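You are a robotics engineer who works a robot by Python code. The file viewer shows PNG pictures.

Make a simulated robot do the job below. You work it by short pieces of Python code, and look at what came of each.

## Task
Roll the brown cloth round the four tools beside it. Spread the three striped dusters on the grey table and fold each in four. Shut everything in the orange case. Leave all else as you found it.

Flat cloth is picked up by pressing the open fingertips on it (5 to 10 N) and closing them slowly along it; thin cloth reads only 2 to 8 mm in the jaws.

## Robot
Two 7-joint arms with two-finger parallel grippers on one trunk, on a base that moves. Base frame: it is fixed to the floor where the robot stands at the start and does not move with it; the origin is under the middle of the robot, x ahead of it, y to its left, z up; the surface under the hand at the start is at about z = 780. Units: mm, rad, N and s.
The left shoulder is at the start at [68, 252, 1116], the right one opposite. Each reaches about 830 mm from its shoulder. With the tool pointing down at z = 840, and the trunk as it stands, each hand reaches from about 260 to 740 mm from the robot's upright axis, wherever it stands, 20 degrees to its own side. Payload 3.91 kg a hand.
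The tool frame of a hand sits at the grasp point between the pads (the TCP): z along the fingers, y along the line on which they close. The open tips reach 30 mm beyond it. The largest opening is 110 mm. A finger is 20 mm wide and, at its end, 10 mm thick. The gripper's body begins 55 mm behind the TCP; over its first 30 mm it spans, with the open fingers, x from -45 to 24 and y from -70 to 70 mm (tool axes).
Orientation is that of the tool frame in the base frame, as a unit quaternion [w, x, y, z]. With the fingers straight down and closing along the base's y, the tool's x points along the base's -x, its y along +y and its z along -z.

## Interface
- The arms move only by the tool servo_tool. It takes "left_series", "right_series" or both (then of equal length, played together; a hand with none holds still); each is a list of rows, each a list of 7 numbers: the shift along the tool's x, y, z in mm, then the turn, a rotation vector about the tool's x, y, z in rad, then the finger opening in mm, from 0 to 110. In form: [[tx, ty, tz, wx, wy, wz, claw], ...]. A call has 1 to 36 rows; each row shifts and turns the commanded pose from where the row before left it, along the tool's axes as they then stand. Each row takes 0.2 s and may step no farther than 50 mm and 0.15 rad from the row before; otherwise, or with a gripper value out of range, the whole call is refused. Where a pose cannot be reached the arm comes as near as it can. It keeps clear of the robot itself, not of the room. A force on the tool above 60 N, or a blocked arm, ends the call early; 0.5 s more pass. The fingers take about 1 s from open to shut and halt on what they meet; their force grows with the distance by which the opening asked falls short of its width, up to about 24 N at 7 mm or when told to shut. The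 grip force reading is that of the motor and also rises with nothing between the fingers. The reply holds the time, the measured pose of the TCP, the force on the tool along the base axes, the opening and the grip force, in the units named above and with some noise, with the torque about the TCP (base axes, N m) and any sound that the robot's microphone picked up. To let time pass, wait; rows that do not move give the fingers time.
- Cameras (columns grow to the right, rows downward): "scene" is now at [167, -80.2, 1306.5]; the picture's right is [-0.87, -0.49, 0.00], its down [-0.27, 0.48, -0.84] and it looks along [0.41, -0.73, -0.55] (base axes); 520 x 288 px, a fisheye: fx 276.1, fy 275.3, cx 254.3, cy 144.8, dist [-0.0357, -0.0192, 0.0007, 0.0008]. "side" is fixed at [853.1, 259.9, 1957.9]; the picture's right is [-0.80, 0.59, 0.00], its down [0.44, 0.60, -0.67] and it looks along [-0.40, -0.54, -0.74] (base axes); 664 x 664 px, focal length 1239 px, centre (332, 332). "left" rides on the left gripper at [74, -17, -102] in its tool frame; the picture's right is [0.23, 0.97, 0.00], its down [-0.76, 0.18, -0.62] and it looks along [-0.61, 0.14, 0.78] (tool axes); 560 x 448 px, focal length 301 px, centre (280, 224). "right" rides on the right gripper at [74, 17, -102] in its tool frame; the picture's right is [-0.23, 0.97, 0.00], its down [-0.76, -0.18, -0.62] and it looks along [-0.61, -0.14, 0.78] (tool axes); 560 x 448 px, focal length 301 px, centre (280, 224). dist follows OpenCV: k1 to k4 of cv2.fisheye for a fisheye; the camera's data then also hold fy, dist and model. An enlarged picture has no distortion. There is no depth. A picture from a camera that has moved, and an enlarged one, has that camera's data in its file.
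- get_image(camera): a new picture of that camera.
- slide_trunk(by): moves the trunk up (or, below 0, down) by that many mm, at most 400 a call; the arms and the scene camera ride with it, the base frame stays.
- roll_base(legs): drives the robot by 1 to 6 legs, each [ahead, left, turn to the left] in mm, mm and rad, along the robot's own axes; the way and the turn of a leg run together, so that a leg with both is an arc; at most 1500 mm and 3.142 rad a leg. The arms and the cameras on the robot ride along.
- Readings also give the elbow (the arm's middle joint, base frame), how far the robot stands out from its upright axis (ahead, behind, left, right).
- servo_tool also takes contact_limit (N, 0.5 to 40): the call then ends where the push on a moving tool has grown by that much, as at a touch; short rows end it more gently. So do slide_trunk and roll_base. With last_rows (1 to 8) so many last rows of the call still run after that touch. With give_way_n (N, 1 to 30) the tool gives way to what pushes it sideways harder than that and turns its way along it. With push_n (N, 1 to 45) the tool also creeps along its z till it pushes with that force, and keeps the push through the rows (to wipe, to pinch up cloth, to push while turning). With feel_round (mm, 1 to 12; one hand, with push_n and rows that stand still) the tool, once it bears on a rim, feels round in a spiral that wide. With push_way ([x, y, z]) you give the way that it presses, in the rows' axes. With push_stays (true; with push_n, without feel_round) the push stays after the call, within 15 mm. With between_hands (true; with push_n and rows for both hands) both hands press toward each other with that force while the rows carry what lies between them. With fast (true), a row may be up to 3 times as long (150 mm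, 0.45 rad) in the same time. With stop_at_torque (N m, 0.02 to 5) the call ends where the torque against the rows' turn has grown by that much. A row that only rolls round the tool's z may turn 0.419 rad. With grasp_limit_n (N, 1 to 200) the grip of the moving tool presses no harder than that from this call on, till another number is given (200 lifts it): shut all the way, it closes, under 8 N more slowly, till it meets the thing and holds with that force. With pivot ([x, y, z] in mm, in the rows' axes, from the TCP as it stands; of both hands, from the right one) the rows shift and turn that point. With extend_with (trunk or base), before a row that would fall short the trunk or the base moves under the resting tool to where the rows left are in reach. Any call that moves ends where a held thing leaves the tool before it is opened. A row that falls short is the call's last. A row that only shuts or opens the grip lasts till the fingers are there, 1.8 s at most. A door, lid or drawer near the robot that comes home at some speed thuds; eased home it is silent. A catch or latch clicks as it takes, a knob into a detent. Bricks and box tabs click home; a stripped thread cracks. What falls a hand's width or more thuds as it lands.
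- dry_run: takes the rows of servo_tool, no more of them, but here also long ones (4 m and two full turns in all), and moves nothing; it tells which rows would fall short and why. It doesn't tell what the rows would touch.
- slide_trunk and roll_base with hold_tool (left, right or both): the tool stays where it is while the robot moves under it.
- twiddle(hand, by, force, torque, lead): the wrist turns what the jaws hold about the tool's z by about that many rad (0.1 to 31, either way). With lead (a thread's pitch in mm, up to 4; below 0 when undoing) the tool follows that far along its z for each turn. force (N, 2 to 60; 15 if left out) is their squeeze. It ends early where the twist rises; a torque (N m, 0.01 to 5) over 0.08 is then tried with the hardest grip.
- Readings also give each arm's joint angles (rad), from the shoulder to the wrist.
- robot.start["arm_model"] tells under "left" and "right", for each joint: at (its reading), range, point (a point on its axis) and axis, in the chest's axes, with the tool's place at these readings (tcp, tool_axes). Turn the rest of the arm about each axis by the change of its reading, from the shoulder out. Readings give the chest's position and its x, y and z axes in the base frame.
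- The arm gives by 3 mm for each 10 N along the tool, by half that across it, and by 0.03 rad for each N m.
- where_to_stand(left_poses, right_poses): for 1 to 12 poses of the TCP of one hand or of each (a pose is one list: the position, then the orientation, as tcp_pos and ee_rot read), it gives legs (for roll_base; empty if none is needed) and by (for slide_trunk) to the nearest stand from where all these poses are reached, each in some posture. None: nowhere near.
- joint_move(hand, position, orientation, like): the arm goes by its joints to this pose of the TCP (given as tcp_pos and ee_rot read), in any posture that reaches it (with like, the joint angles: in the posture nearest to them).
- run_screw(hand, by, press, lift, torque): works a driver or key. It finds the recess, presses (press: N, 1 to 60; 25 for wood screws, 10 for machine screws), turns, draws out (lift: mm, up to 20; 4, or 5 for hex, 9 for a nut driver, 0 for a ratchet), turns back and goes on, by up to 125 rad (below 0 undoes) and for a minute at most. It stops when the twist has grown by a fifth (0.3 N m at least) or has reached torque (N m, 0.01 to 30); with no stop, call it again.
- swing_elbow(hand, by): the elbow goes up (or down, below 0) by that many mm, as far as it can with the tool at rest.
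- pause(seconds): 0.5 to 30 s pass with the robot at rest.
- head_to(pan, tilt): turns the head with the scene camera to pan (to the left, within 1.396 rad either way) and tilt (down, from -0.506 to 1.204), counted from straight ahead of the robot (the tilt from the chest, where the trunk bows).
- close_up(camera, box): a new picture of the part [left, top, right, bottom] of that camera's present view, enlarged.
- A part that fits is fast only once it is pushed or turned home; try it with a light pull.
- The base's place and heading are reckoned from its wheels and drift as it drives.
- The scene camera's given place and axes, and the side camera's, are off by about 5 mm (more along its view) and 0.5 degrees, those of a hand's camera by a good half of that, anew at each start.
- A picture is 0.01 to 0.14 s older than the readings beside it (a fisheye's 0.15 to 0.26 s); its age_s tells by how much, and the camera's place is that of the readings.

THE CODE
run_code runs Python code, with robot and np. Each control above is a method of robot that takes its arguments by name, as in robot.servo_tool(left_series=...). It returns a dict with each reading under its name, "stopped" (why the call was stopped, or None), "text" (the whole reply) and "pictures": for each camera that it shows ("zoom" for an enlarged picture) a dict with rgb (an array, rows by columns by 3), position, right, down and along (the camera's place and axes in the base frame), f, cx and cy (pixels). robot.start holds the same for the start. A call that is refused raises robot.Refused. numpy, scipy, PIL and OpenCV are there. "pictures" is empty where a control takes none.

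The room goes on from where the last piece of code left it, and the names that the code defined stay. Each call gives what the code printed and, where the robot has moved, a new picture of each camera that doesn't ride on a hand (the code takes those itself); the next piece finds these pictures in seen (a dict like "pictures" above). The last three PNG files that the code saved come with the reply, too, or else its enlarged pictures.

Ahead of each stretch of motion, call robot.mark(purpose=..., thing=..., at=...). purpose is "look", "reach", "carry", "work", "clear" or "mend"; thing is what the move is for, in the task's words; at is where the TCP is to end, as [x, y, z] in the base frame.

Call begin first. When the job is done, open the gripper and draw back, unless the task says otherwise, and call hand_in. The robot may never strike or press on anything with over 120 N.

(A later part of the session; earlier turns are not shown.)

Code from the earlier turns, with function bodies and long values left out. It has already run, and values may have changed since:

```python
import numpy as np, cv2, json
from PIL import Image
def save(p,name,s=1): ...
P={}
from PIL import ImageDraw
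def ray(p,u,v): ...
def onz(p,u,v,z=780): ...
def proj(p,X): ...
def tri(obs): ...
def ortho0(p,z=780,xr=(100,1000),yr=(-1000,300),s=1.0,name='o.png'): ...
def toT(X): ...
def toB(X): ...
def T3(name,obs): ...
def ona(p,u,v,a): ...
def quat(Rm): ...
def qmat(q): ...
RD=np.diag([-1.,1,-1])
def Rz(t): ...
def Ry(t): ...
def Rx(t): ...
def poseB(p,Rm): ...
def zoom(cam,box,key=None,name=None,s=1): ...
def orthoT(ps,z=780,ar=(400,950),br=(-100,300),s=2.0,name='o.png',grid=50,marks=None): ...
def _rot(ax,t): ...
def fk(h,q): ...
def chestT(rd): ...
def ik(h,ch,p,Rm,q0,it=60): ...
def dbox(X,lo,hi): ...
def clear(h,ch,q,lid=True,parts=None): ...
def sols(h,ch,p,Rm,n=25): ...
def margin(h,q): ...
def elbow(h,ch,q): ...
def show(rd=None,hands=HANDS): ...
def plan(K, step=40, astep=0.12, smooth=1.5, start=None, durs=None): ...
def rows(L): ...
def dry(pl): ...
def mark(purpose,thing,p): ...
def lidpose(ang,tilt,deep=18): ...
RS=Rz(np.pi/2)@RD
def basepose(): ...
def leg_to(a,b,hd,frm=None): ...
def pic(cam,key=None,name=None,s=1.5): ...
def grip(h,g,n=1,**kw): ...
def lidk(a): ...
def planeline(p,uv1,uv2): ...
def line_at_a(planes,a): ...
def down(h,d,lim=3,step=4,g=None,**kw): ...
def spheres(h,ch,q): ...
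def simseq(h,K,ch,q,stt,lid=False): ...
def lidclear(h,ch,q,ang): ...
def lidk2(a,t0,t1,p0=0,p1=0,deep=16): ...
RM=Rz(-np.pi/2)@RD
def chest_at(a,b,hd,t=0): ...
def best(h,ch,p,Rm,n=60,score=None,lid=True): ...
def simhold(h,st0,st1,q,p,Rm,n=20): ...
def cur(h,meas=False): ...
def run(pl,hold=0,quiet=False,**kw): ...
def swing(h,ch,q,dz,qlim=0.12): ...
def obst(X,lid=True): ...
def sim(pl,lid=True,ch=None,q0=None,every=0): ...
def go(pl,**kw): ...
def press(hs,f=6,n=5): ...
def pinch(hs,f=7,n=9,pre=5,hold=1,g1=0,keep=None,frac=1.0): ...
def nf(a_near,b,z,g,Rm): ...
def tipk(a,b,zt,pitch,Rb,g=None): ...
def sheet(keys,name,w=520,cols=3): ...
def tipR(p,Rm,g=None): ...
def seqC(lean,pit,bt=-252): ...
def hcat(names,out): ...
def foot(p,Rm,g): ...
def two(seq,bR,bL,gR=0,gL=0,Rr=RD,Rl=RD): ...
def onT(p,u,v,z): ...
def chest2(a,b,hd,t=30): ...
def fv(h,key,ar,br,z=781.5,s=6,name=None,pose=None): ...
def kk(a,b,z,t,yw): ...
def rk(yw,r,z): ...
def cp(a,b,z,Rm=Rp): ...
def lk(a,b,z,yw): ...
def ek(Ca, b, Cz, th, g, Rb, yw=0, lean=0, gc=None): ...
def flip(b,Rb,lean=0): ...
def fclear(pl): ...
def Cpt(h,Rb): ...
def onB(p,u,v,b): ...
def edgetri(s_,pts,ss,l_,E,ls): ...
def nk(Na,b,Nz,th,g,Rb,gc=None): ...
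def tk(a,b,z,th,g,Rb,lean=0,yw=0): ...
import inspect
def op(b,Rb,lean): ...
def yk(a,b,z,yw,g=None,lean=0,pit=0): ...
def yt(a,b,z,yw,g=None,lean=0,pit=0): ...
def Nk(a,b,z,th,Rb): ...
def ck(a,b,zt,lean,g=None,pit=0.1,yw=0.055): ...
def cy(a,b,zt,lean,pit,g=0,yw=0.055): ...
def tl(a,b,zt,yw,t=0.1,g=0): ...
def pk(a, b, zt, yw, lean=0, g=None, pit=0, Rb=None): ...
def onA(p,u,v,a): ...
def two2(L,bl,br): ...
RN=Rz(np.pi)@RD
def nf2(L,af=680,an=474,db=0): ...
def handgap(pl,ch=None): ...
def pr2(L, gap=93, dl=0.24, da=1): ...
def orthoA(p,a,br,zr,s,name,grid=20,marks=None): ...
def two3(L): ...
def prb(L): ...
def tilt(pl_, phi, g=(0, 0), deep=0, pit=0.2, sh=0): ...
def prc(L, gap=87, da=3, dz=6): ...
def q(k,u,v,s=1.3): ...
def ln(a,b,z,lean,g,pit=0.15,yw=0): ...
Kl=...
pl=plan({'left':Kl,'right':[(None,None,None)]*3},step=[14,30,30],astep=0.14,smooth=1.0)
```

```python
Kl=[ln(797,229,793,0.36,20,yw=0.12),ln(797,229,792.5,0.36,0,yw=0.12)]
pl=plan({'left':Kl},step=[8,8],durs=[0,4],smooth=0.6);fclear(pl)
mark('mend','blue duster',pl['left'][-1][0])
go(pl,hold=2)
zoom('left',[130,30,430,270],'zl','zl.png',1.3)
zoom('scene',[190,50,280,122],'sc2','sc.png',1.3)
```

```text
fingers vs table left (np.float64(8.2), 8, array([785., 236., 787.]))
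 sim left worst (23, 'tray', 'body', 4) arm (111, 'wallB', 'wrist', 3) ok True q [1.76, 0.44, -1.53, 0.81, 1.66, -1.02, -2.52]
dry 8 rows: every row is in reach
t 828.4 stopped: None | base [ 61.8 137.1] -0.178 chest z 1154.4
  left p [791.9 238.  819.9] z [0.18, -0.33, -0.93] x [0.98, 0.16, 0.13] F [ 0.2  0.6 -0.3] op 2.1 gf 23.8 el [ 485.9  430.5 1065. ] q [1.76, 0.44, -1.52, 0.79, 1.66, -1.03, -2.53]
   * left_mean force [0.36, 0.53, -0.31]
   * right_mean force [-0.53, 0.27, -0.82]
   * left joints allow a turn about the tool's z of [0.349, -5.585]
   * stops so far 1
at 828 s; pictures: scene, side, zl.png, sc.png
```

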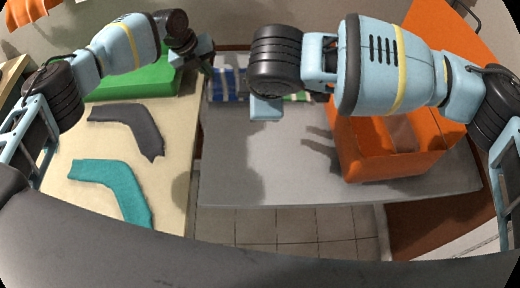

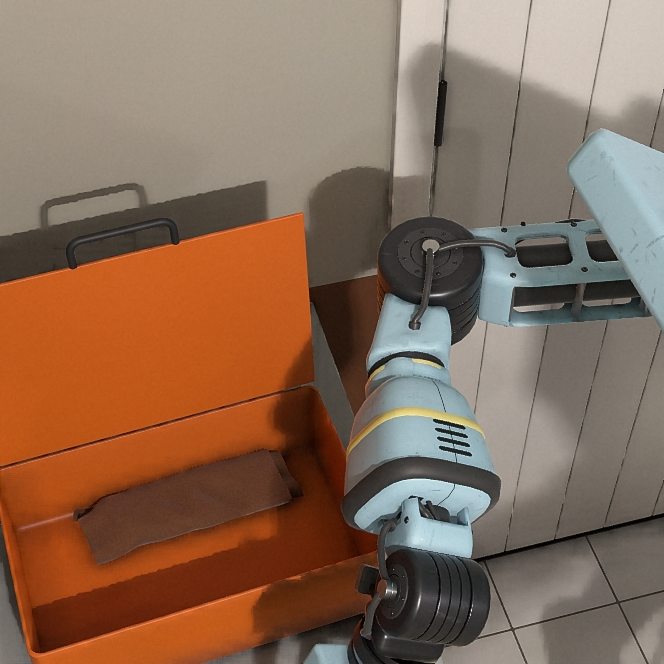

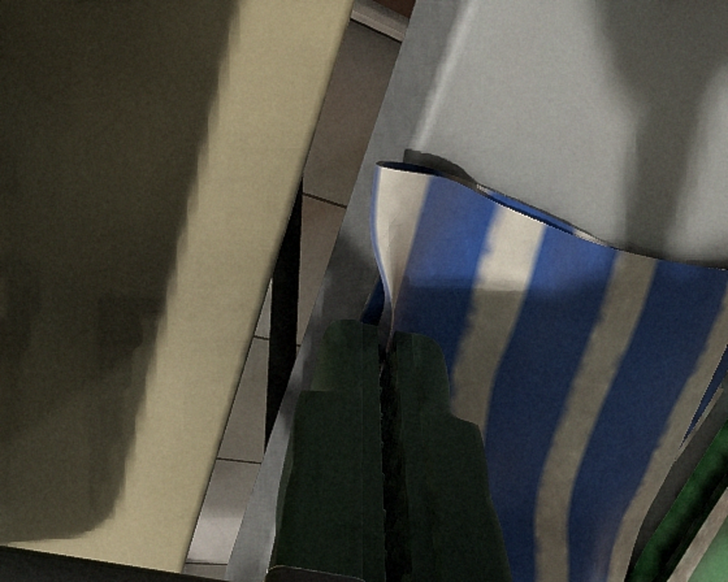

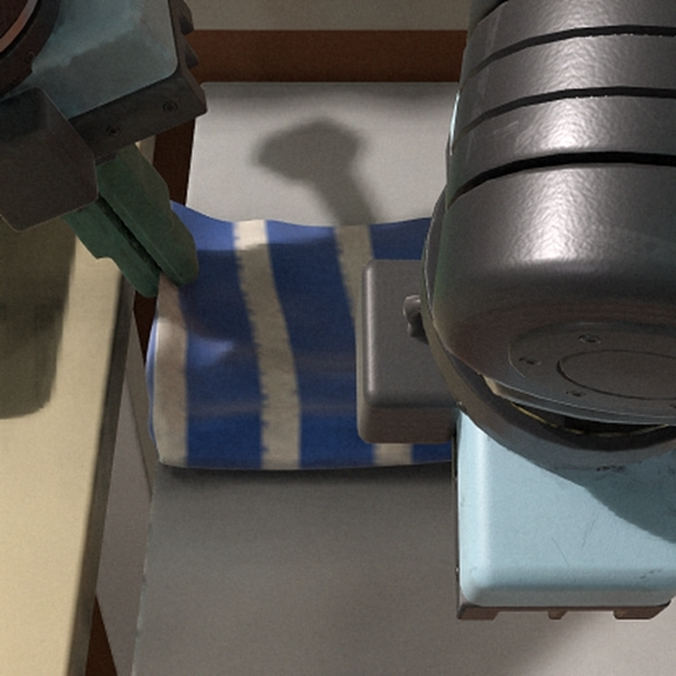

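```python
Kl=[ln(790,222,796,0.38,0,yw=0.08),ln(773,215,794,0.42,0,yw=0.0)]
pl=plan({'left':Kl},step=[6,6],smooth=0.8);fclear(pl)
mark('mend','blue duster',pl['left'][-1][0])
go(pl,hold=1)
zoom('left',[130,30,490,318],'zl','zl.png',1.3)
zoom('right',[130,55,290,203],'zr','zr.png',1.3)
zoom('scene',[190,50,280,122],'sc2','sc.png',1.3)
```

```text
fingers vs table left (np.float64(7.6), 0, array([786., 236., 787.]))
 sim left worst (23, 'tray', 'body', 0) arm (109, 'wallB', 'wrist', 0) ok True q [1.73, 0.51, -1.49, 0.94, 1.69, -1.01, -2.6]
dry 6 rows: every row is in reach
t 830.0 stopped: None | base [ 61.8 137.1] -0.178 chest z 1154.4
  left p [768.3 227.3 820.9] z [0.15, -0.41, -0.9] x [0.99, 0.07, 0.14] F [ 0.7  0.6 -0.3] op 2.1 gf 24.5 el [ 479.   456.9 1057.9] q [1.72, 0.51, -1.48, 0.95, 1.68, -1.0, -2.58]
   * left joints allow a turn about the tool's z of [0.349, -5.585]
   * stops so far 1
at 830 s; pictures: scene, side, zl.png, zr.png, sc.png
```

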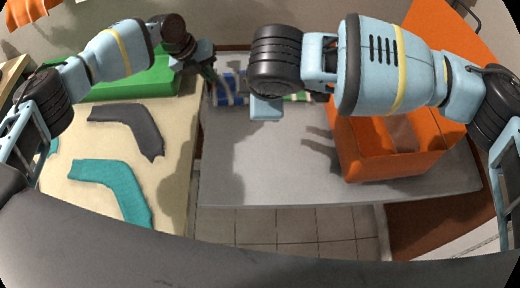

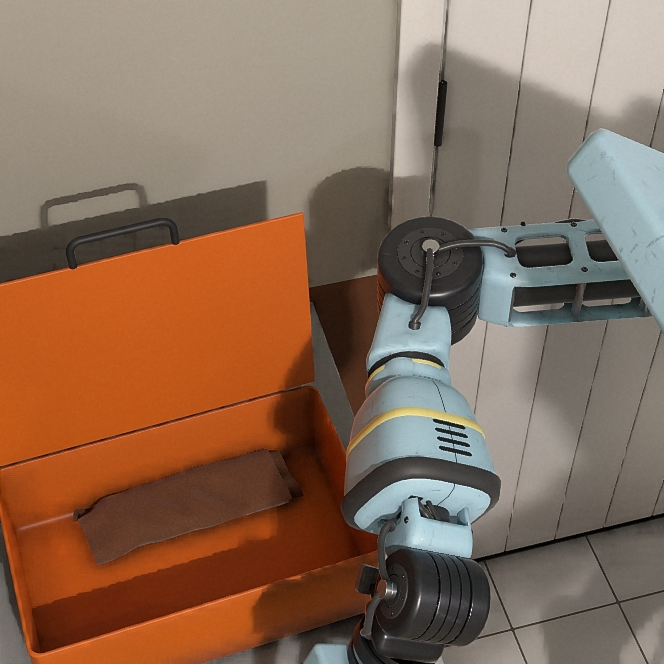

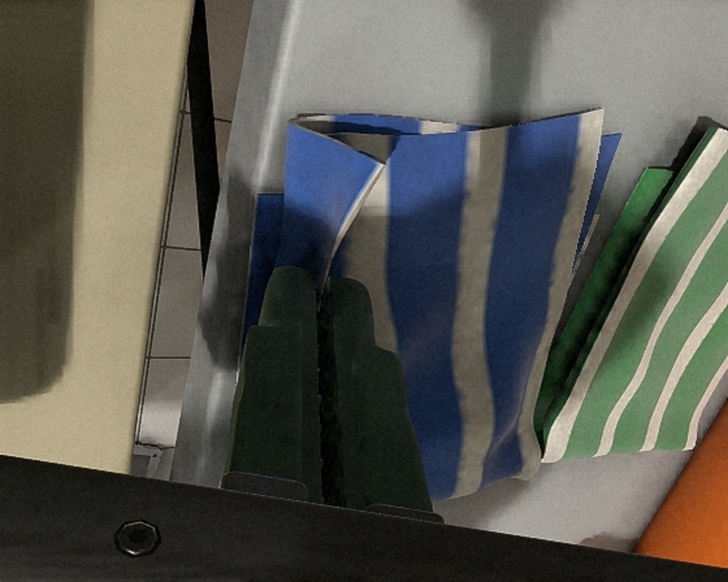

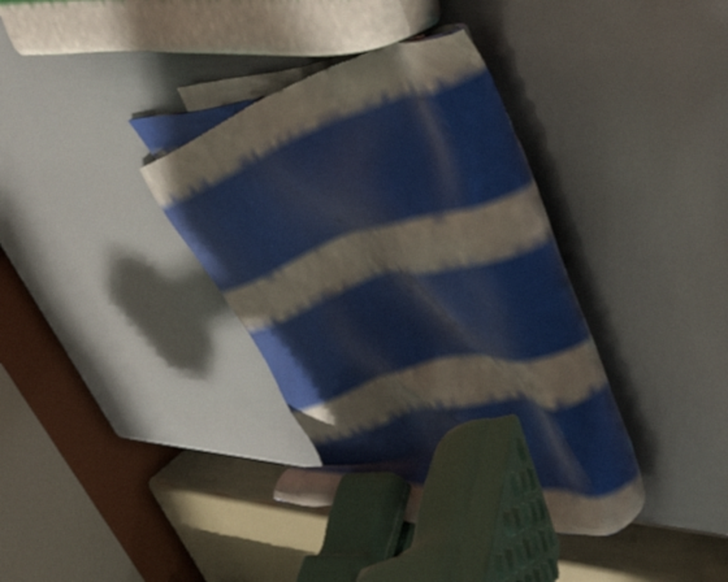

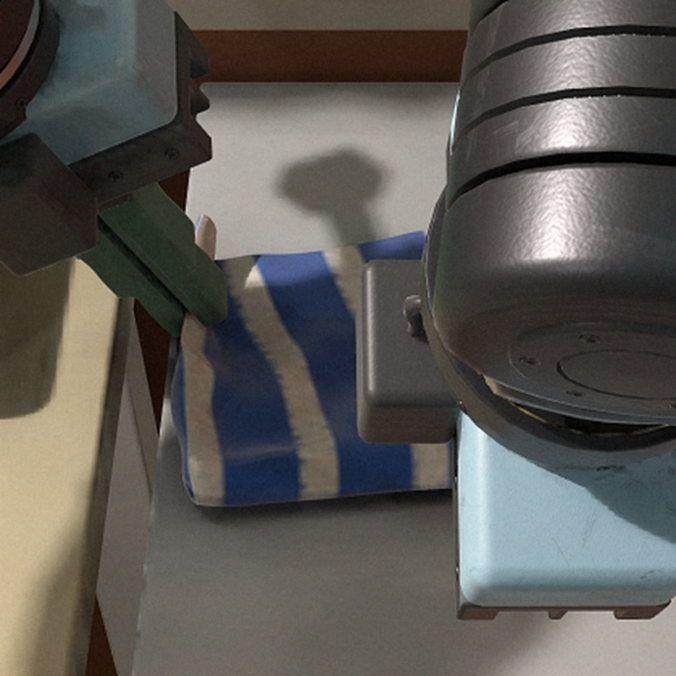

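```python
Kl=[ln(765,217,830,0.35,0,pit=0.25),ln(735,205,920,0.2,0,pit=0.6),ln(705,180,1020,0.1,0,pit=0.95),ln(690,100,1055,0.0,0,pit=1.1)]
Kr=[tk(580,85,905,0.5,28,RS,lean=-0.1),tipR((545,40,925),Ry(-0.6)@Rz(-0.5)@RS,34),tipR((520,20,935),Ry(-0.8)@Rz(-1.1)@RS,40),tipR((505,40,935),Ry(-0.95)@RD,44)]
pl=plan({'left':Kl,'right':Kr},step=[16,28,30,24],astep=0.14,smooth=1.2)
print(np.round(Rz(-np.pi/2)@RS-RD,3))
print(handgap(pl));sim(pl,every=4);dry(pl)
```

```text
[[0. 0. 0.]
 [0. 0. 0.]
 [0. 0. 0.]]
 hand gap (79, 16, 'wrist', 'body')
79
    left 0 True [768.3 227.3 820.9] el [ 478.7  456.6 1058.3] [1.72, 0.51, -1.48, 0.95, 1.68, -1.01, -2.59] (24, 'tray', 'body')
    left 4 True [747.9 222.8 878.5] el [ 474.   497.6 1099.5] [1.86, 0.65, -1.61, 1.36, 1.38, -0.97, -2.16] (90, 'tray', 'body')
    left 8 True [709.  203.1 966.8] el [ 471.1  512.6 1144.8] [2.03, 0.7, -1.68, 1.79, 0.89, -1.16, -1.63] (191, 'wallB', 'cam')
    left 12 True [ 678.6  171.6 1040.9] el [ 480.4  485.8 1175.4] [2.14, 0.61, -1.7, 1.97, 0.66, -1.44, -1.44] (236, 'rail', 'cam')
    left 16 True [ 663.3  100.  1068.6] el [ 496.1  406.4 1192.2] [2.18, 0.36, -1.72, 1.88, 0.59, -1.6, -1.4] (210, 'caseL', 'body')
 sim left worst (24, 'tray', 'body', 0) arm (112, 'tray', 'wrist', 0) ok True q [2.18, 0.36, -1.72, 1.88, 0.59, -1.6, -1.4]
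    right 0 True [583.3 102.6 924.6] el [ 398.3 -208.2 1132.9] [2.0, 0.17, -1.71, 1.7, 1.04, -1.25, -0.13] (90, 'lid', 'elbow')
    right 4 True [556.5  71.7 935.7] el [ 387.7 -241.1 1137. ] [2.01, 0.27, -1.7, 1.88, 0.99, -1.32, 0.06] (72, 'lid', 'elbow')
    right 8 True [520.9  35.2 951.2] el [ 372.4 -273.3 1120.7] [1.95, 0.38, -1.64, 2.12, 0.82, -1.51, 0.66] (63, 'lid', 'elbow')
    right 12 True [496.3  22.6 955.4] el [ 358.7 -286.8 1080.2] [1.82, 0.43, -1.6, 2.28, 0.54, -1.66, 1.2] (67, 'lid', 'elbow')
    right 16 True [480.6  40.  952.5] el [ 355.8 -266.  1034.4] [1.67, 0.37, -1.58, 2.33, 0.28, -1.8, 1.58] (75, 'lid', 'elbow')
 sim right worst (63, 'lid', 'elbow', 8) arm (63, 'lid', 'elbow', 8) ok True q [1.67, 0.37, -1.58, 2.33, 0.28, -1.8, 1.58]
dry 16 rows: every row is in reach
at 830 s; pictures: scene, side
```

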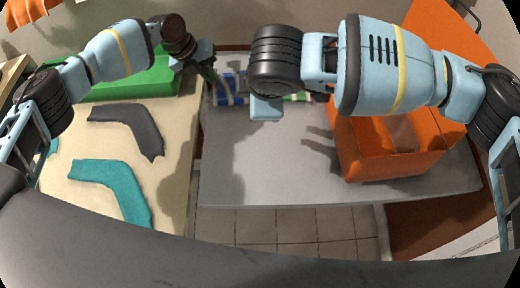

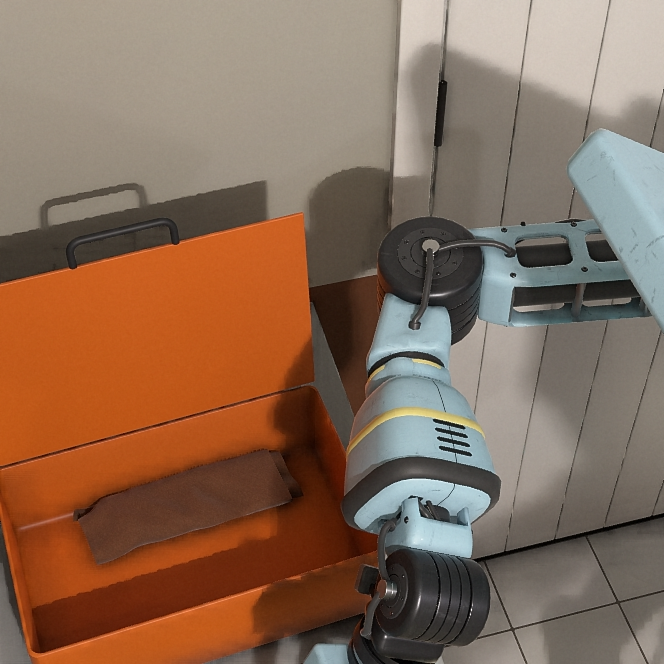

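```python
Kl=[ln(765,217,830,0.35,0,pit=0.25),ln(735,205,920,0.2,0,pit=0.6),ln(705,180,1020,0.1,0,pit=0.95),ln(690,80,1055,0.0,0,pit=1.1)]
Kr=[tk(580,90,905,0.5,28,RS,lean=-0.1),tipR((545,65,925),Ry(-0.6)@Rz(-0.5)@RS,34),tipR((520,65,935),Ry(-0.8)@Rz(-1.1)@RS,40),tipR((515,78,940),Ry(-0.9)@RD,44)]
pl=plan({'left':Kl,'right':Kr},step=[16,28,30,22],astep=0.14,smooth=1.2)
print(handgap(pl))
mark('mend','blue duster',pl['left'][-1][0])
go(pl,hold=3)
zoom('scene',[150,0,370,220],'sc','sc.png',1.4)
pic('right','r','r.png',1.3);pic('left','l','l.png',1.3)
```

```text
hand gap (52, 17, 'wrist', 'body')
52
 sim left worst (24, 'tray', 'body', 0) arm (112, 'tray', 'wrist', 0) ok True q [2.18, 0.3, -1.72, 1.82, 0.6, -1.61, -1.4]
 sim right worst (69, 'lid', 'elbow', 9) arm (69, 'lid', 'elbow', 9) ok True q [1.7, 0.24, -1.55, 2.22, 0.37, -1.82, 1.58]
dry 17 rows: every row is in reach
t 834.1 stopped: None | base [ 61.8 137.1] -0.178 chest z 1155.5
  left p [ 662.2   79.4 1067.9] z [0.89, -0.01, -0.46] x [0.46, -0.0, 0.89] F [ 1.4  1.5 -0.5] op 2.1 gf 24.2 el [ 497.1  386.7 1191.9] q [2.17, 0.3, -1.72, 1.82, 0.6, -1.6, -1.4]
  right p [491.1  78.2 958.7] z [0.78, -0.0, -0.62] x [-0.62, -0.01, -0.78] F [-0.4  0.  -0.7] op 42.8 gf 0.0 el [ 374.7 -226.7 1041. ] q [1.7, 0.24, -1.55, 2.22, 0.37, -1.82, 1.57]
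   * left_mean force [1.64, 0.87, -0.68]
   * right_mean force [-0.45, 0.19, -0.74]
   * left joints allow a turn about the tool's z of [2.094, -3.665]
   * right joints allow a turn about the tool's z of [2.443, -3.665]
   * stops so far 1
at 835 s; pictures: scene, side, sc.png, r.png, l.png
```

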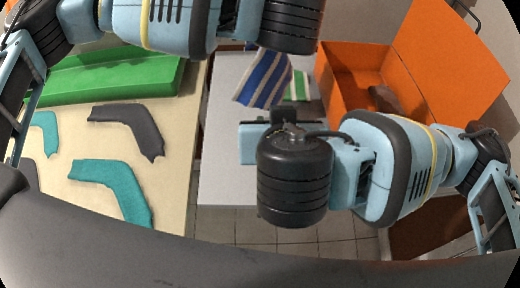

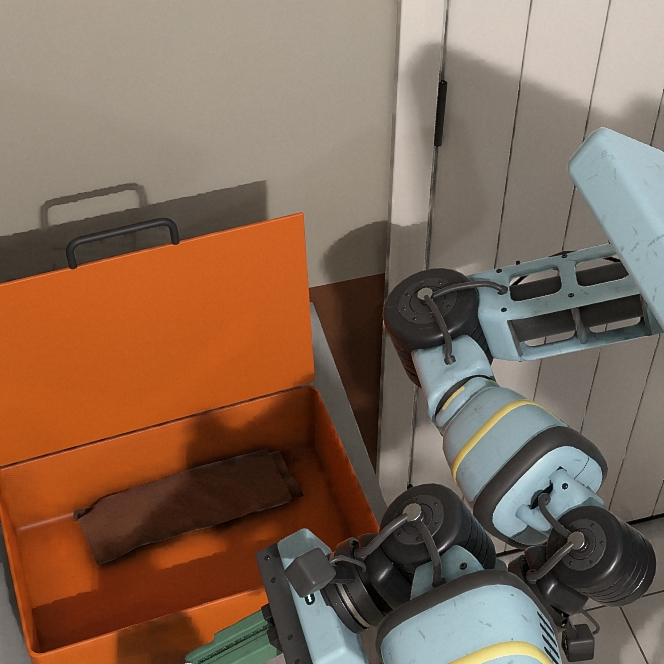

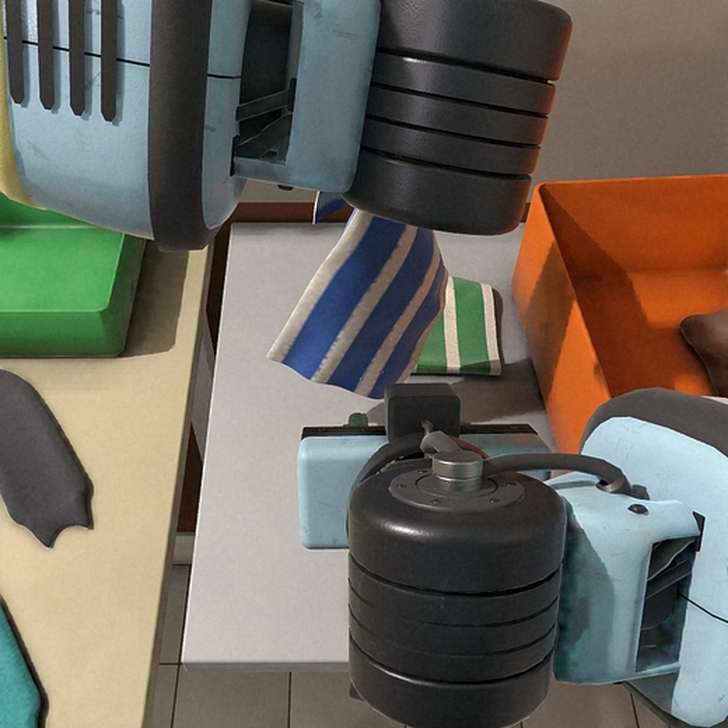

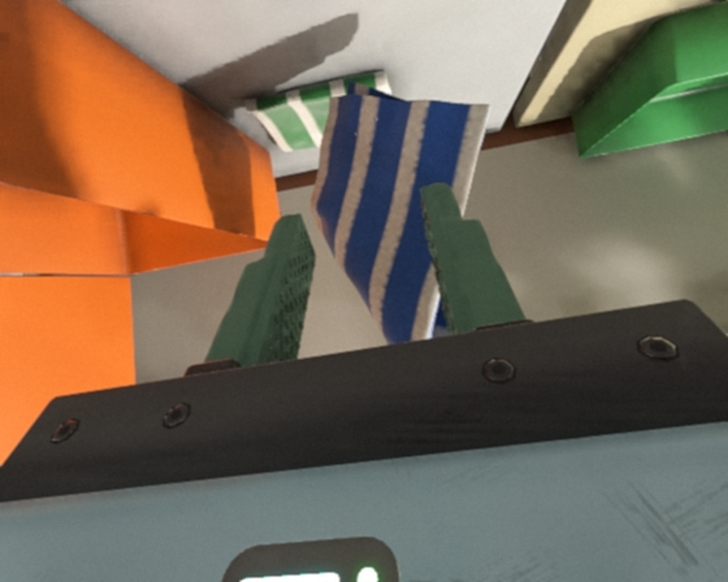

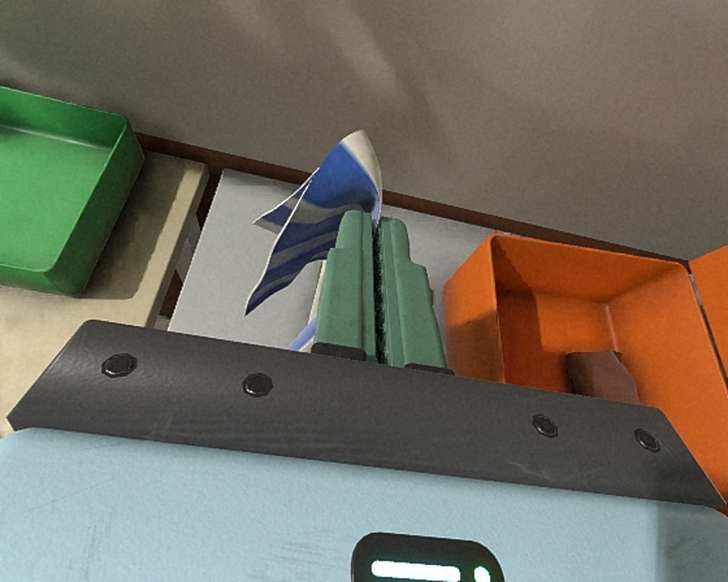

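```python
zoom('right',[220,50,400,270],'zr','zr.png',1.4)
zoom('scene',[222,38,302,118],'sc2','sc.png',1.5)
T3('spine low corner',[q('sc',268,356,1.4),q('r',489,105)])
T3('free mid',[q('sc',447,280,1.4),q('r',313,205)])
T3('white3 hem',[q('sc',318,383,1.4),q('r',420,102)])
T3('white2 hem',[q('sc',375,398,1.4),q('r',371,96)])
```

```text
spine low corner [673.8 169.7 837.6] [0.2 0.2]
free mid [721.8  15.7 872.4] [4.8 4.8]
white3 hem [648.  123.  834.1] [5.3 5.3]
white2 hem [634.4  83.4 829.1] [1.2 1.2]
at 838 s; pictures: zr.png, sc.png
```

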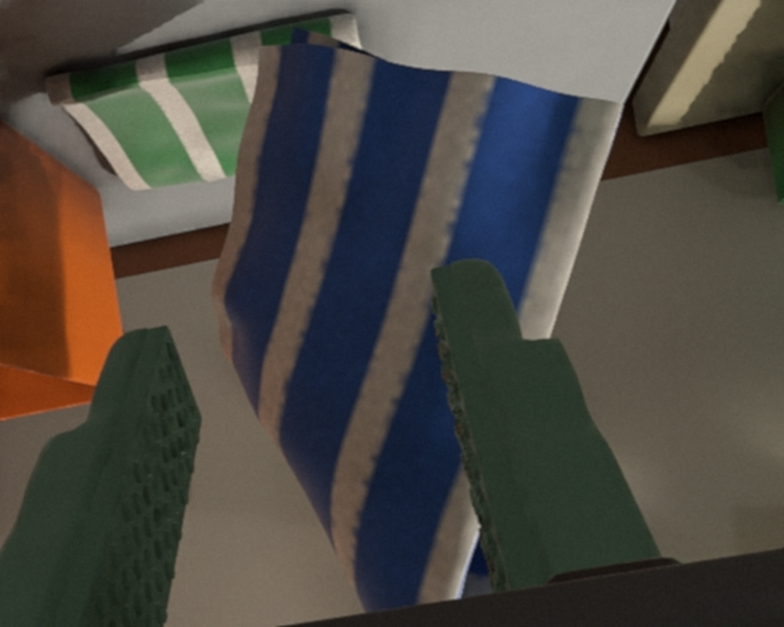

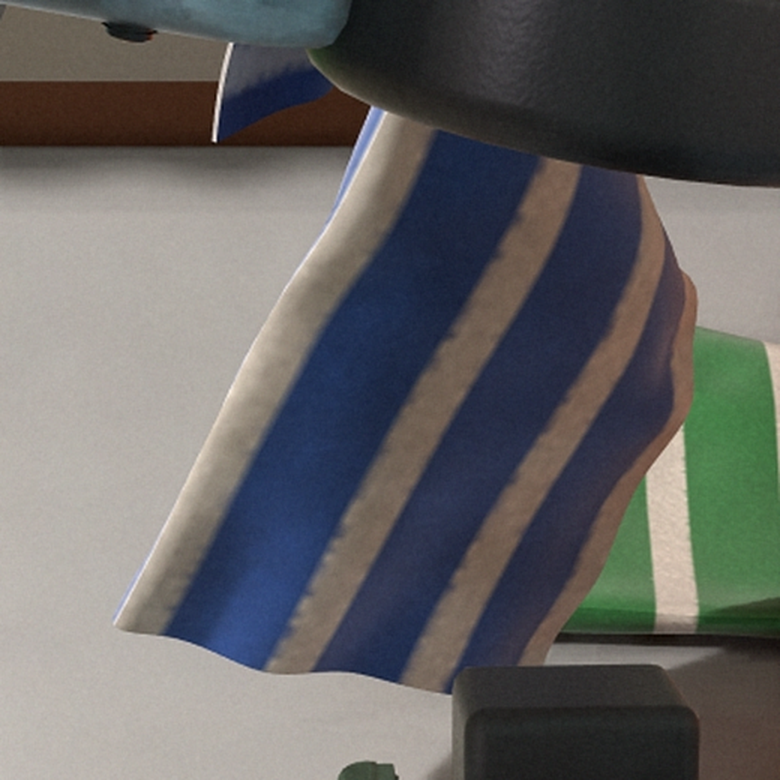

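```python
Kl=[ln(560,70,1058,0.05,0,pit=1.0),ln(432,55,1050,0.15,0,pit=0.85),ln(432,55,985,0.2,0,pit=0.8),ln(490,72,935,0.35,0,pit=0.65),ln(570,102,865,0.55,0,pit=0.42)]
rs=tk(440,-75,975,0.25,40,RS,lean=-0.05)
Kr=[tipR((450,-50,965),Ry(-0.55)@Rz(-1.0)@RS,40),tipR((440,-75,975),Ry(-0.3)@Rz(-0.4)@RS,40),rs,rs,rs]
pl=plan({'left':Kl,'right':Kr},step=[30,30,20,22,22],astep=0.14,smooth=1.2)
print(handgap(pl));sim(pl,every=4);dry(pl)
```

```text
hand gap (21, 9, 'body', 'body')
21
    left 0 True [ 662.2   79.4 1067.9] el [ 497.5  386.8 1191.9] [2.17, 0.3, -1.72, 1.82, 0.6, -1.6, -1.4] (199, 'caseL', 'body')
    left 4 True [ 572.8   73.4 1072.3] el [ 497.2  372.2 1195.6] [2.18, 0.26, -1.64, 2.05, 0.71, -1.83, -1.26] (209, 'caseL', 'body')
    left 8 True [ 466.4   63.8 1071.7] el [ 490.3  328.8 1215.8] [2.23, 0.13, -1.58, 2.23, 0.96, -1.97, -0.94] (226, 'caseL', 'body')
    left 12 True [ 410.1   58.7 1032.5] el [ 485.6  297.9 1210.1] [2.22, 0.04, -1.63, 2.32, 1.03, -1.94, -0.68] (223, 'caseN', 'body')
    left 16 True [454.2  74.1 971.3] el [ 500.1  371.6 1167.5] [2.1, 0.26, -1.77, 2.33, 0.8, -1.66, -0.74] (177, 'caseL', 'body')
    left 20 True [519.1 100.1 919.4] el [ 486.8  469.  1130.9] [1.99, 0.55, -1.82, 2.23, 0.7, -1.2, -0.94] (146, 'table', 'body')
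    left 23 True [557.8 116.3 888.4] el [ 472.9  505.  1116.5] [1.94, 0.67, -1.84, 2.09, 0.75, -0.9, -1.1] (113, 'table', 'body')
 sim left worst (113, 'table', 'body', 23) arm (204, 'table', 'wrist', 23) ok True q [1.94, 0.67, -1.84, 2.09, 0.75, -0.9, -1.1]
    right 0 True [491.1  78.2 958.7] el [ 374.7 -226.5 1041. ] [1.69, 0.24, -1.55, 2.22, 0.37, -1.82, 1.57] (82, 'lid', 'elbow')
    right 4 True [451.3 -11.7 981. ] el [ 337.4 -321.7 1092.5] [1.83, 0.56, -1.45, 2.43, 0.82, -1.72, 1.17] (81, 'lid', 'elbow')
    right 8 True [432.6 -63.6 997.7] el [ 300.1 -368.3 1133.5] [1.95, 0.74, -1.4, 2.41, 1.22, -1.63, 0.55] (89, 'wallR', 'elbow')
    right 12 True [ 432.   -75.9 1003.9] el [ 292.8 -375.1 1147. ] [2.0, 0.77, -1.4, 2.33, 1.4, -1.6, -0.05] (82, 'wallR', 'elbow')
    right 16 True [ 432.6  -76.5 1004. ] el [ 290.6 -377.  1147.5] [2.01, 0.78, -1.4, 2.31, 1.43, -1.59, -0.24] (80, 'wallR', 'elbow')
    right 20 True [ 432.6  -76.5 1004. ] el [ 290.6 -377.  1147.5] [2.01, 0.78, -1.4, 2.31, 1.43, -1.59, -0.24] (80, 'wallR', 'elbow')
    right 23 True [ 432.6  -76.5 1004. ] el [ 290.6 -377.  1147.5] [2.01, 0.78, -1.4, 2.31, 1.43, -1.59, -0.24] (80, 'wallR', 'elbow')
 sim right worst (69, 'lid', 'elbow', 2) arm (69, 'lid', 'elbow', 2) ok True q [2.01, 0.78, -1.4, 2.31, 1.43, -1.59, -0.24]
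dry 23 rows: left hand would fall short: row 10 (row 10: the arm would meet the robot's body; short by 15.0 mm and 0.017 rad; another posture of the arm reaches the last pose; with extend_with the robot looks for a place from which the rows are in reach)
at 838 s; pictures: scene, side
```

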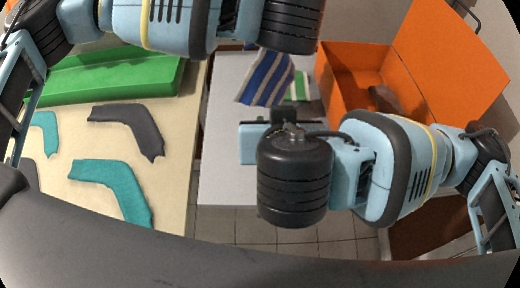

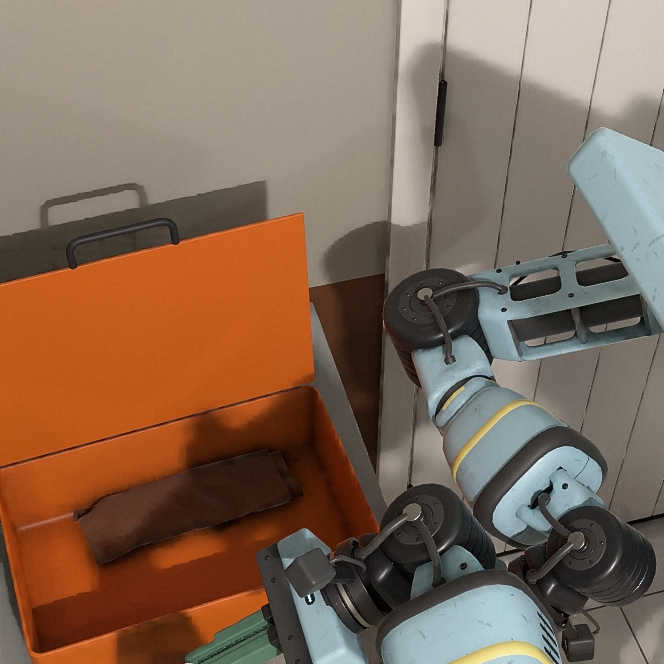

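```python
Kl=[ln(570,72,1058,0.1,0,pit=0.9),ln(448,62,1045,0.25,0,pit=0.62),ln(446,62,985,0.28,0,pit=0.6),ln(495,76,935,0.38,0,pit=0.55),ln(570,102,865,0.55,0,pit=0.4)]
rs=tk(490,-85,975,0.2,40,RS,lean=-0.05)
Kr=[tipR((480,-55,965),Ry(-0.55)@Rz(-1.0)@RS,40),tipR((490,-85,975),Ry(-0.3)@Rz(-0.4)@RS,40),rs,rs,rs]
pl=plan({'left':Kl,'right':Kr},step=[30,30,20,22,22],astep=0.14,smooth=1.2)
print(handgap(pl));m=sim(pl);ok=dry(pl)
if ok and m>20:
    mark('mend','blue duster',pl['left'][-1][0])
    run(pl,hold=1)
    zoom('scene',[150,40,370,260],'sc','sc.png',1.4)
    pic('right','r','r.png',1.3);pic('left','l','l.png',1.3)
```

```text
hand gap (29, 3, 'wrist', 'wrist')
29
 sim left worst (114, 'table', 'body', 22) arm (192, 'cream', 'fore', 22) ok True q [1.71, 0.7, -1.56, 2.09, 0.79, -1.03, -1.3]
 sim right worst (69, 'lid', 'elbow', 2) arm (69, 'lid', 'elbow', 2) ok True q [2.03, 0.73, -1.43, 2.09, 1.48, -1.57, -0.41]
dry 22 rows: every row is in reach
t 842.9 stopped: None | base [ 61.7 137. ] -0.178 chest z 1154.3
  left p [558.7 117.2 888.7] z [0.39, -0.48, -0.79] x [0.92, 0.2, 0.34] F [ 1.   0.8 -0.3] op 2.1 gf 24.2 el [ 468.1  510.6 1096.9] q [1.87, 0.69, -1.74, 2.09, 0.8, -0.95, -1.2]
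  right p [ 484.1  -86.7 1004.1] z [0.21, 0.05, -0.98] x [0.0, -1.0, -0.05] F [-0.6 -0.1 -0.8] op 39.8 gf 0.2 el [ 302.9 -366.3 1146.2] q [2.01, 0.73, -1.41, 2.1, 1.46, -1.58, -0.4]
   * left joints allow a turn about the tool's z of [2.793, -5.411]
   * right joints allow a turn about the tool's z of [3.316, -2.618]
   * stops so far 1
at 843 s; pictures: scene, side, sc.png, r.png, l.png
```

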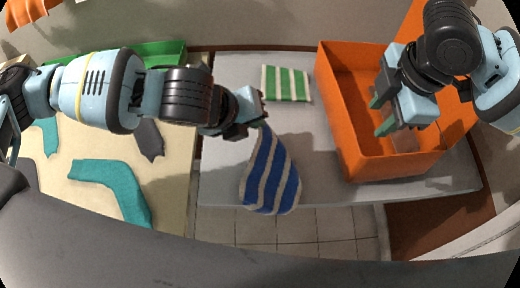

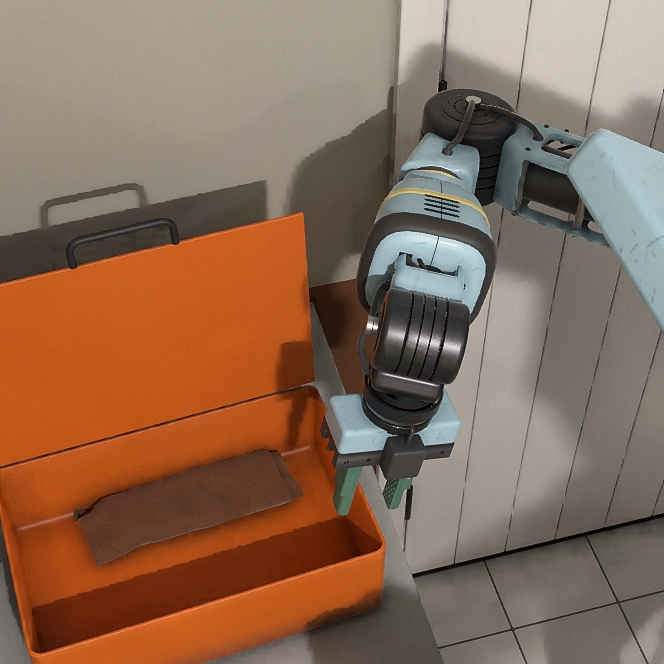

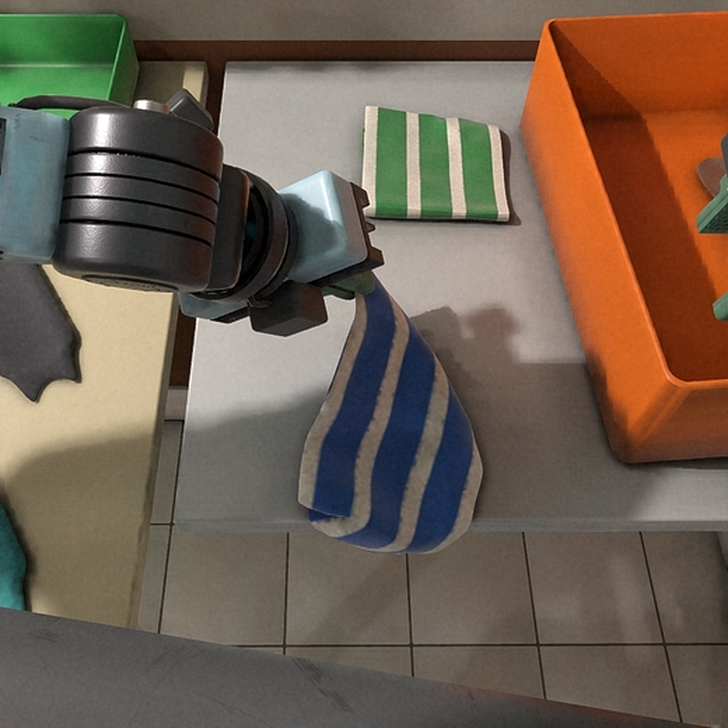

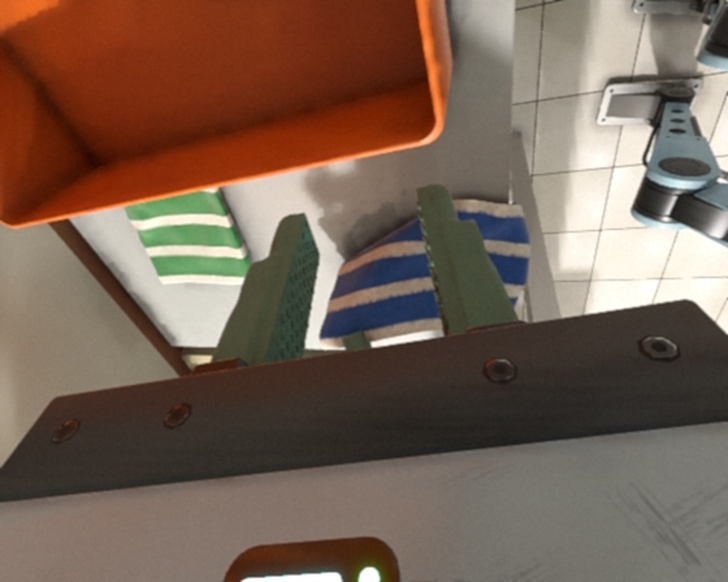

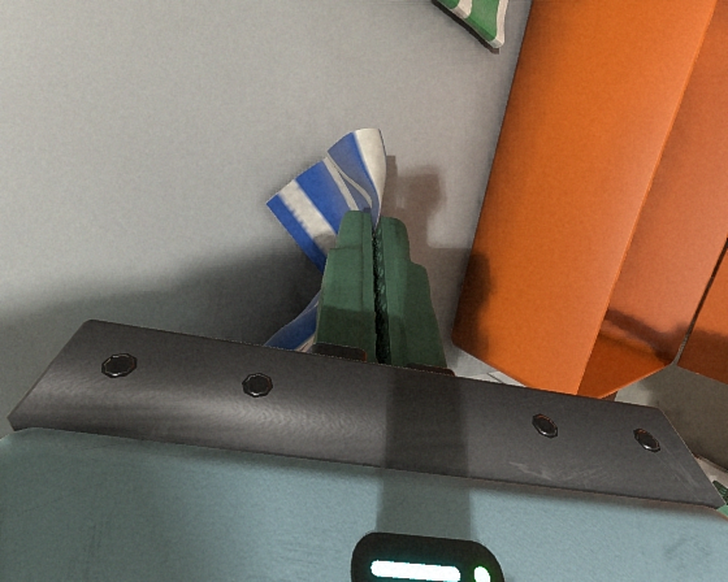

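```python
zoom('scene',[225,145,315,225],'sc2','sc.png',1.6)
zoom('right',[240,130,430,282],'zr','zr.png',1.4)
zoom('left',[170,80,350,290],'zl','zl.png',1.4)
```

```text
at 843 s; pictures: sc.png, zr.png, zl.png
```

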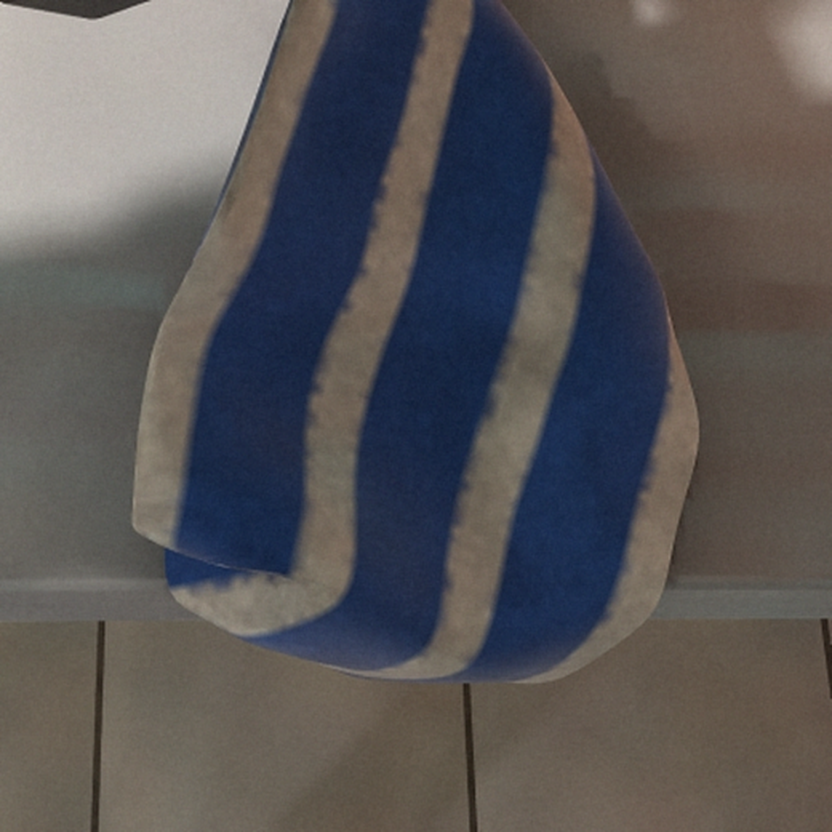

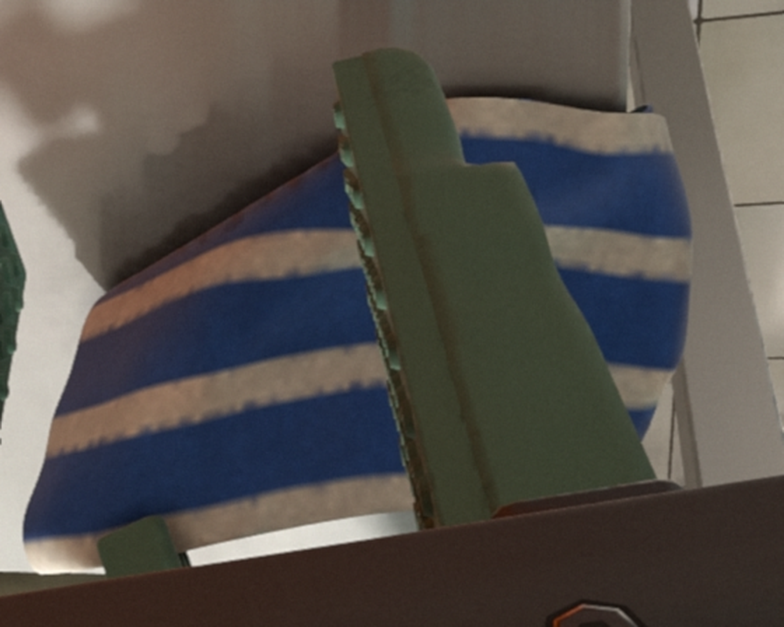

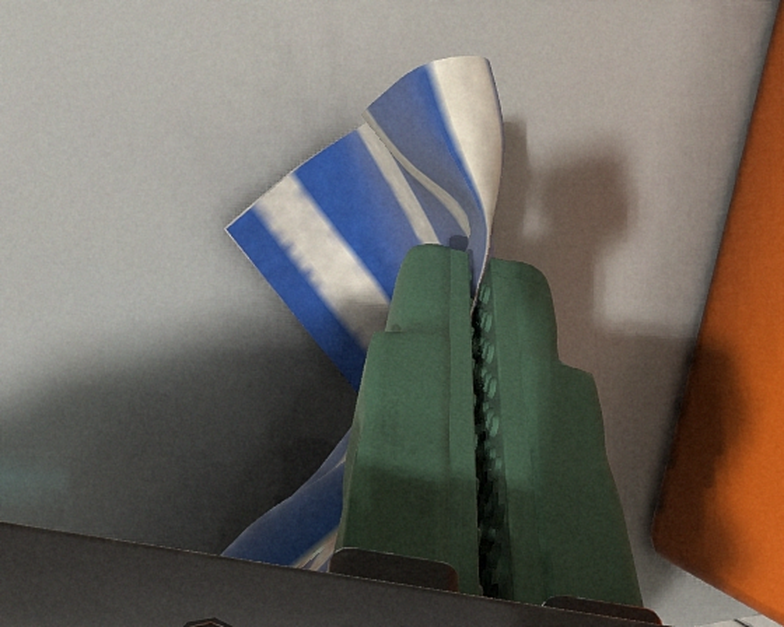

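```python
im=Image.fromarray(P['r']['rgb'].astype(np.uint8)).resize((560*2,448*2));d=ImageDraw.Draw(im)
for u,v in [(290,0),(235,165),(200,245),(150,355),(132,520)]:
    out=[]
    for z in range(790,870,10):
        X=onT(P['sc2'],u/1.6,v/1.6,z);uu,vv=proj(P['zr'],toB(X));u2,v2=proj(P['zl'],toB(X));out.append((z,int(X[0]),int(X[1]),int(uu*1.4),int(vv*1.4),int(u2*1.4),int(v2*1.4)))
    print((u,v),out)
T3('kink apex',[q('sc2',352,585,1.6),q('zr',672,372,1.4)])
T3('free edge bend',[q('sc2',698,430,1.6),q('zr',480,97,1.4)])
```

```text
(290, 0) [(790, 581, 104, 141, 371, 265, 168), (800, 574, 104, 154, 391, 279, 203), (810, 568, 105, 167, 411, 293, 241), (820, 561, 105, 181, 432, 309, 282), (830, 555, 105, 196, 454, 325, 325), (840, 548, 105, 211, 477, 343, 371), (850, 541, 105, 227, 501, 362, 420), (860, 535, 106, 243, 527, 382, 473)]
(235, 165) [(790, 533, 119, 283, 396, 175, 368), (800, 528, 118, 296, 415, 187, 405), (810, 522, 118, 310, 436, 201, 444), (820, 516, 118, 324, 457, 215, 486), (830, 511, 118, 339, 480, 230, 531), (840, 505, 118, 355, 503, 246, 579), (850, 499, 118, 371, 528, 263, 630), (860, 493, 118, 388, 553, 282, 685)]
(200, 245) [(790, 512, 127, 350, 411, 126, 457), (800, 506, 127, 363, 431, 138, 495), (810, 501, 127, 377, 452, 151, 535), (820, 496, 126, 391, 473, 164, 578), (830, 491, 126, 406, 496, 179, 624), (840, 485, 126, 422, 519, 194, 672), (850, 480, 126, 438, 544, 211, 725), (860, 475, 126, 456, 569, 229, 781)]
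(150, 355) [(790, 483, 139, 438, 433, 60, 573), (800, 479, 138, 451, 452, 71, 612), (810, 474, 138, 465, 473, 83, 654), (820, 469, 137, 479, 495, 96, 698), (830, 464, 137, 495, 517, 110, 745), (840, 460, 137, 510, 541, 124, 795), (850, 455, 136, 527, 565, 140, 849), (860, 450, 136, 545, 591, 157, 907)]
(132, 520) [(790, 443, 143, 561, 437, 26, 727), (800, 439, 142, 575, 457, 37, 766), (810, 435, 141, 589, 478, 48, 808), (820, 431, 141, 605, 500, 60, 852), (830, 427, 140, 620, 523, 73, 899), (840, 423, 140, 637, 547, 87, 949), (850, 419, 139, 654, 572, 102, 1003), (860, 415, 139, 672, 599, 117, 1060)]
kink apex [415.6  94.5 815.3] [3. 3.]
free edge bend [462.4  13.9 787.7] [1.3 1.3]
at 843 s; pictures: none, as the robot has not moved
```

```python
def rn(a,b,z,lean,g,pit=0,yw=0): return tipR((a,b,z),Rz(yw)@Rx(-lean)@Ry(-pit)@RD,g)
for pit,lean,lp in [(0.25,0.42,0.2),(0.35,0.35,0.25),(0.15,0.45,0.1)]:
    Kl=[ln(572,102,866,0.55,0,pit=0.33),ln(574,102,868,0.55,0,pit=lp),ln(574,102,868,0.55,0,pit=lp)]
    Kr=[tipR((450,30,930),Rx(-0.15)@Ry(-0.25)@Rz(-0.8)@RS,40),rn(448,128,858,lean-0.05,40,pit,-0.15),rn(460,124,812,lean,40,pit,-0.15)]
    pl=plan({'left':Kl,'right':Kr},step=[30,30,14],astep=0.14,smooth=1.2)
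    print(handgap(pl));m=sim(pl);ok=dry(pl)
```

```text
hand gap (12, 15, 'body', 'body')
12
 sim left worst (115, 'table', 'body', 0) arm (204, 'cream', 'fore', 0) ok True q [1.93, 0.69, -1.75, 1.96, 1.21, -0.82, -1.52]
 sim right worst (63, 'lid', 'elbow', 5) arm (63, 'lid', 'elbow', 5) ok True q [1.74, -0.19, -1.73, 1.54, 1.1, -1.91, 1.66]
dry 17 rows: every row is in reach
 hand gap (17, 15, 'body', 'body')
17
 sim left worst (115, 'table', 'body', 0) arm (204, 'cream', 'fore', 0) ok True q [1.92, 0.69, -1.75, 1.99, 1.11, -0.84, -1.43]
 sim right worst (63, 'lid', 'elbow', 5) arm (63, 'lid', 'elbow', 5) ok True q [1.73, -0.14, -1.74, 1.65, 0.99, -1.88, 1.72]
dry 17 rows: every row is in reach
 hand gap (11, 14, 'fore', 'wrist')
11
 sim left worst (115, 'table', 'body', 0) arm (204, 'cream', 'fore', 0) ok True q [1.94, 0.68, -1.74, 1.88, 1.42, -0.82, -1.7]
 sim right worst (63, 'lid', 'elbow', 5) arm (63, 'lid', 'elbow', 5) ok True q [1.74, -0.21, -1.72, 1.44, 1.18, -1.91, 1.61]
dry 17 rows: every row is in reach
at 843 s; pictures: scene, side
```

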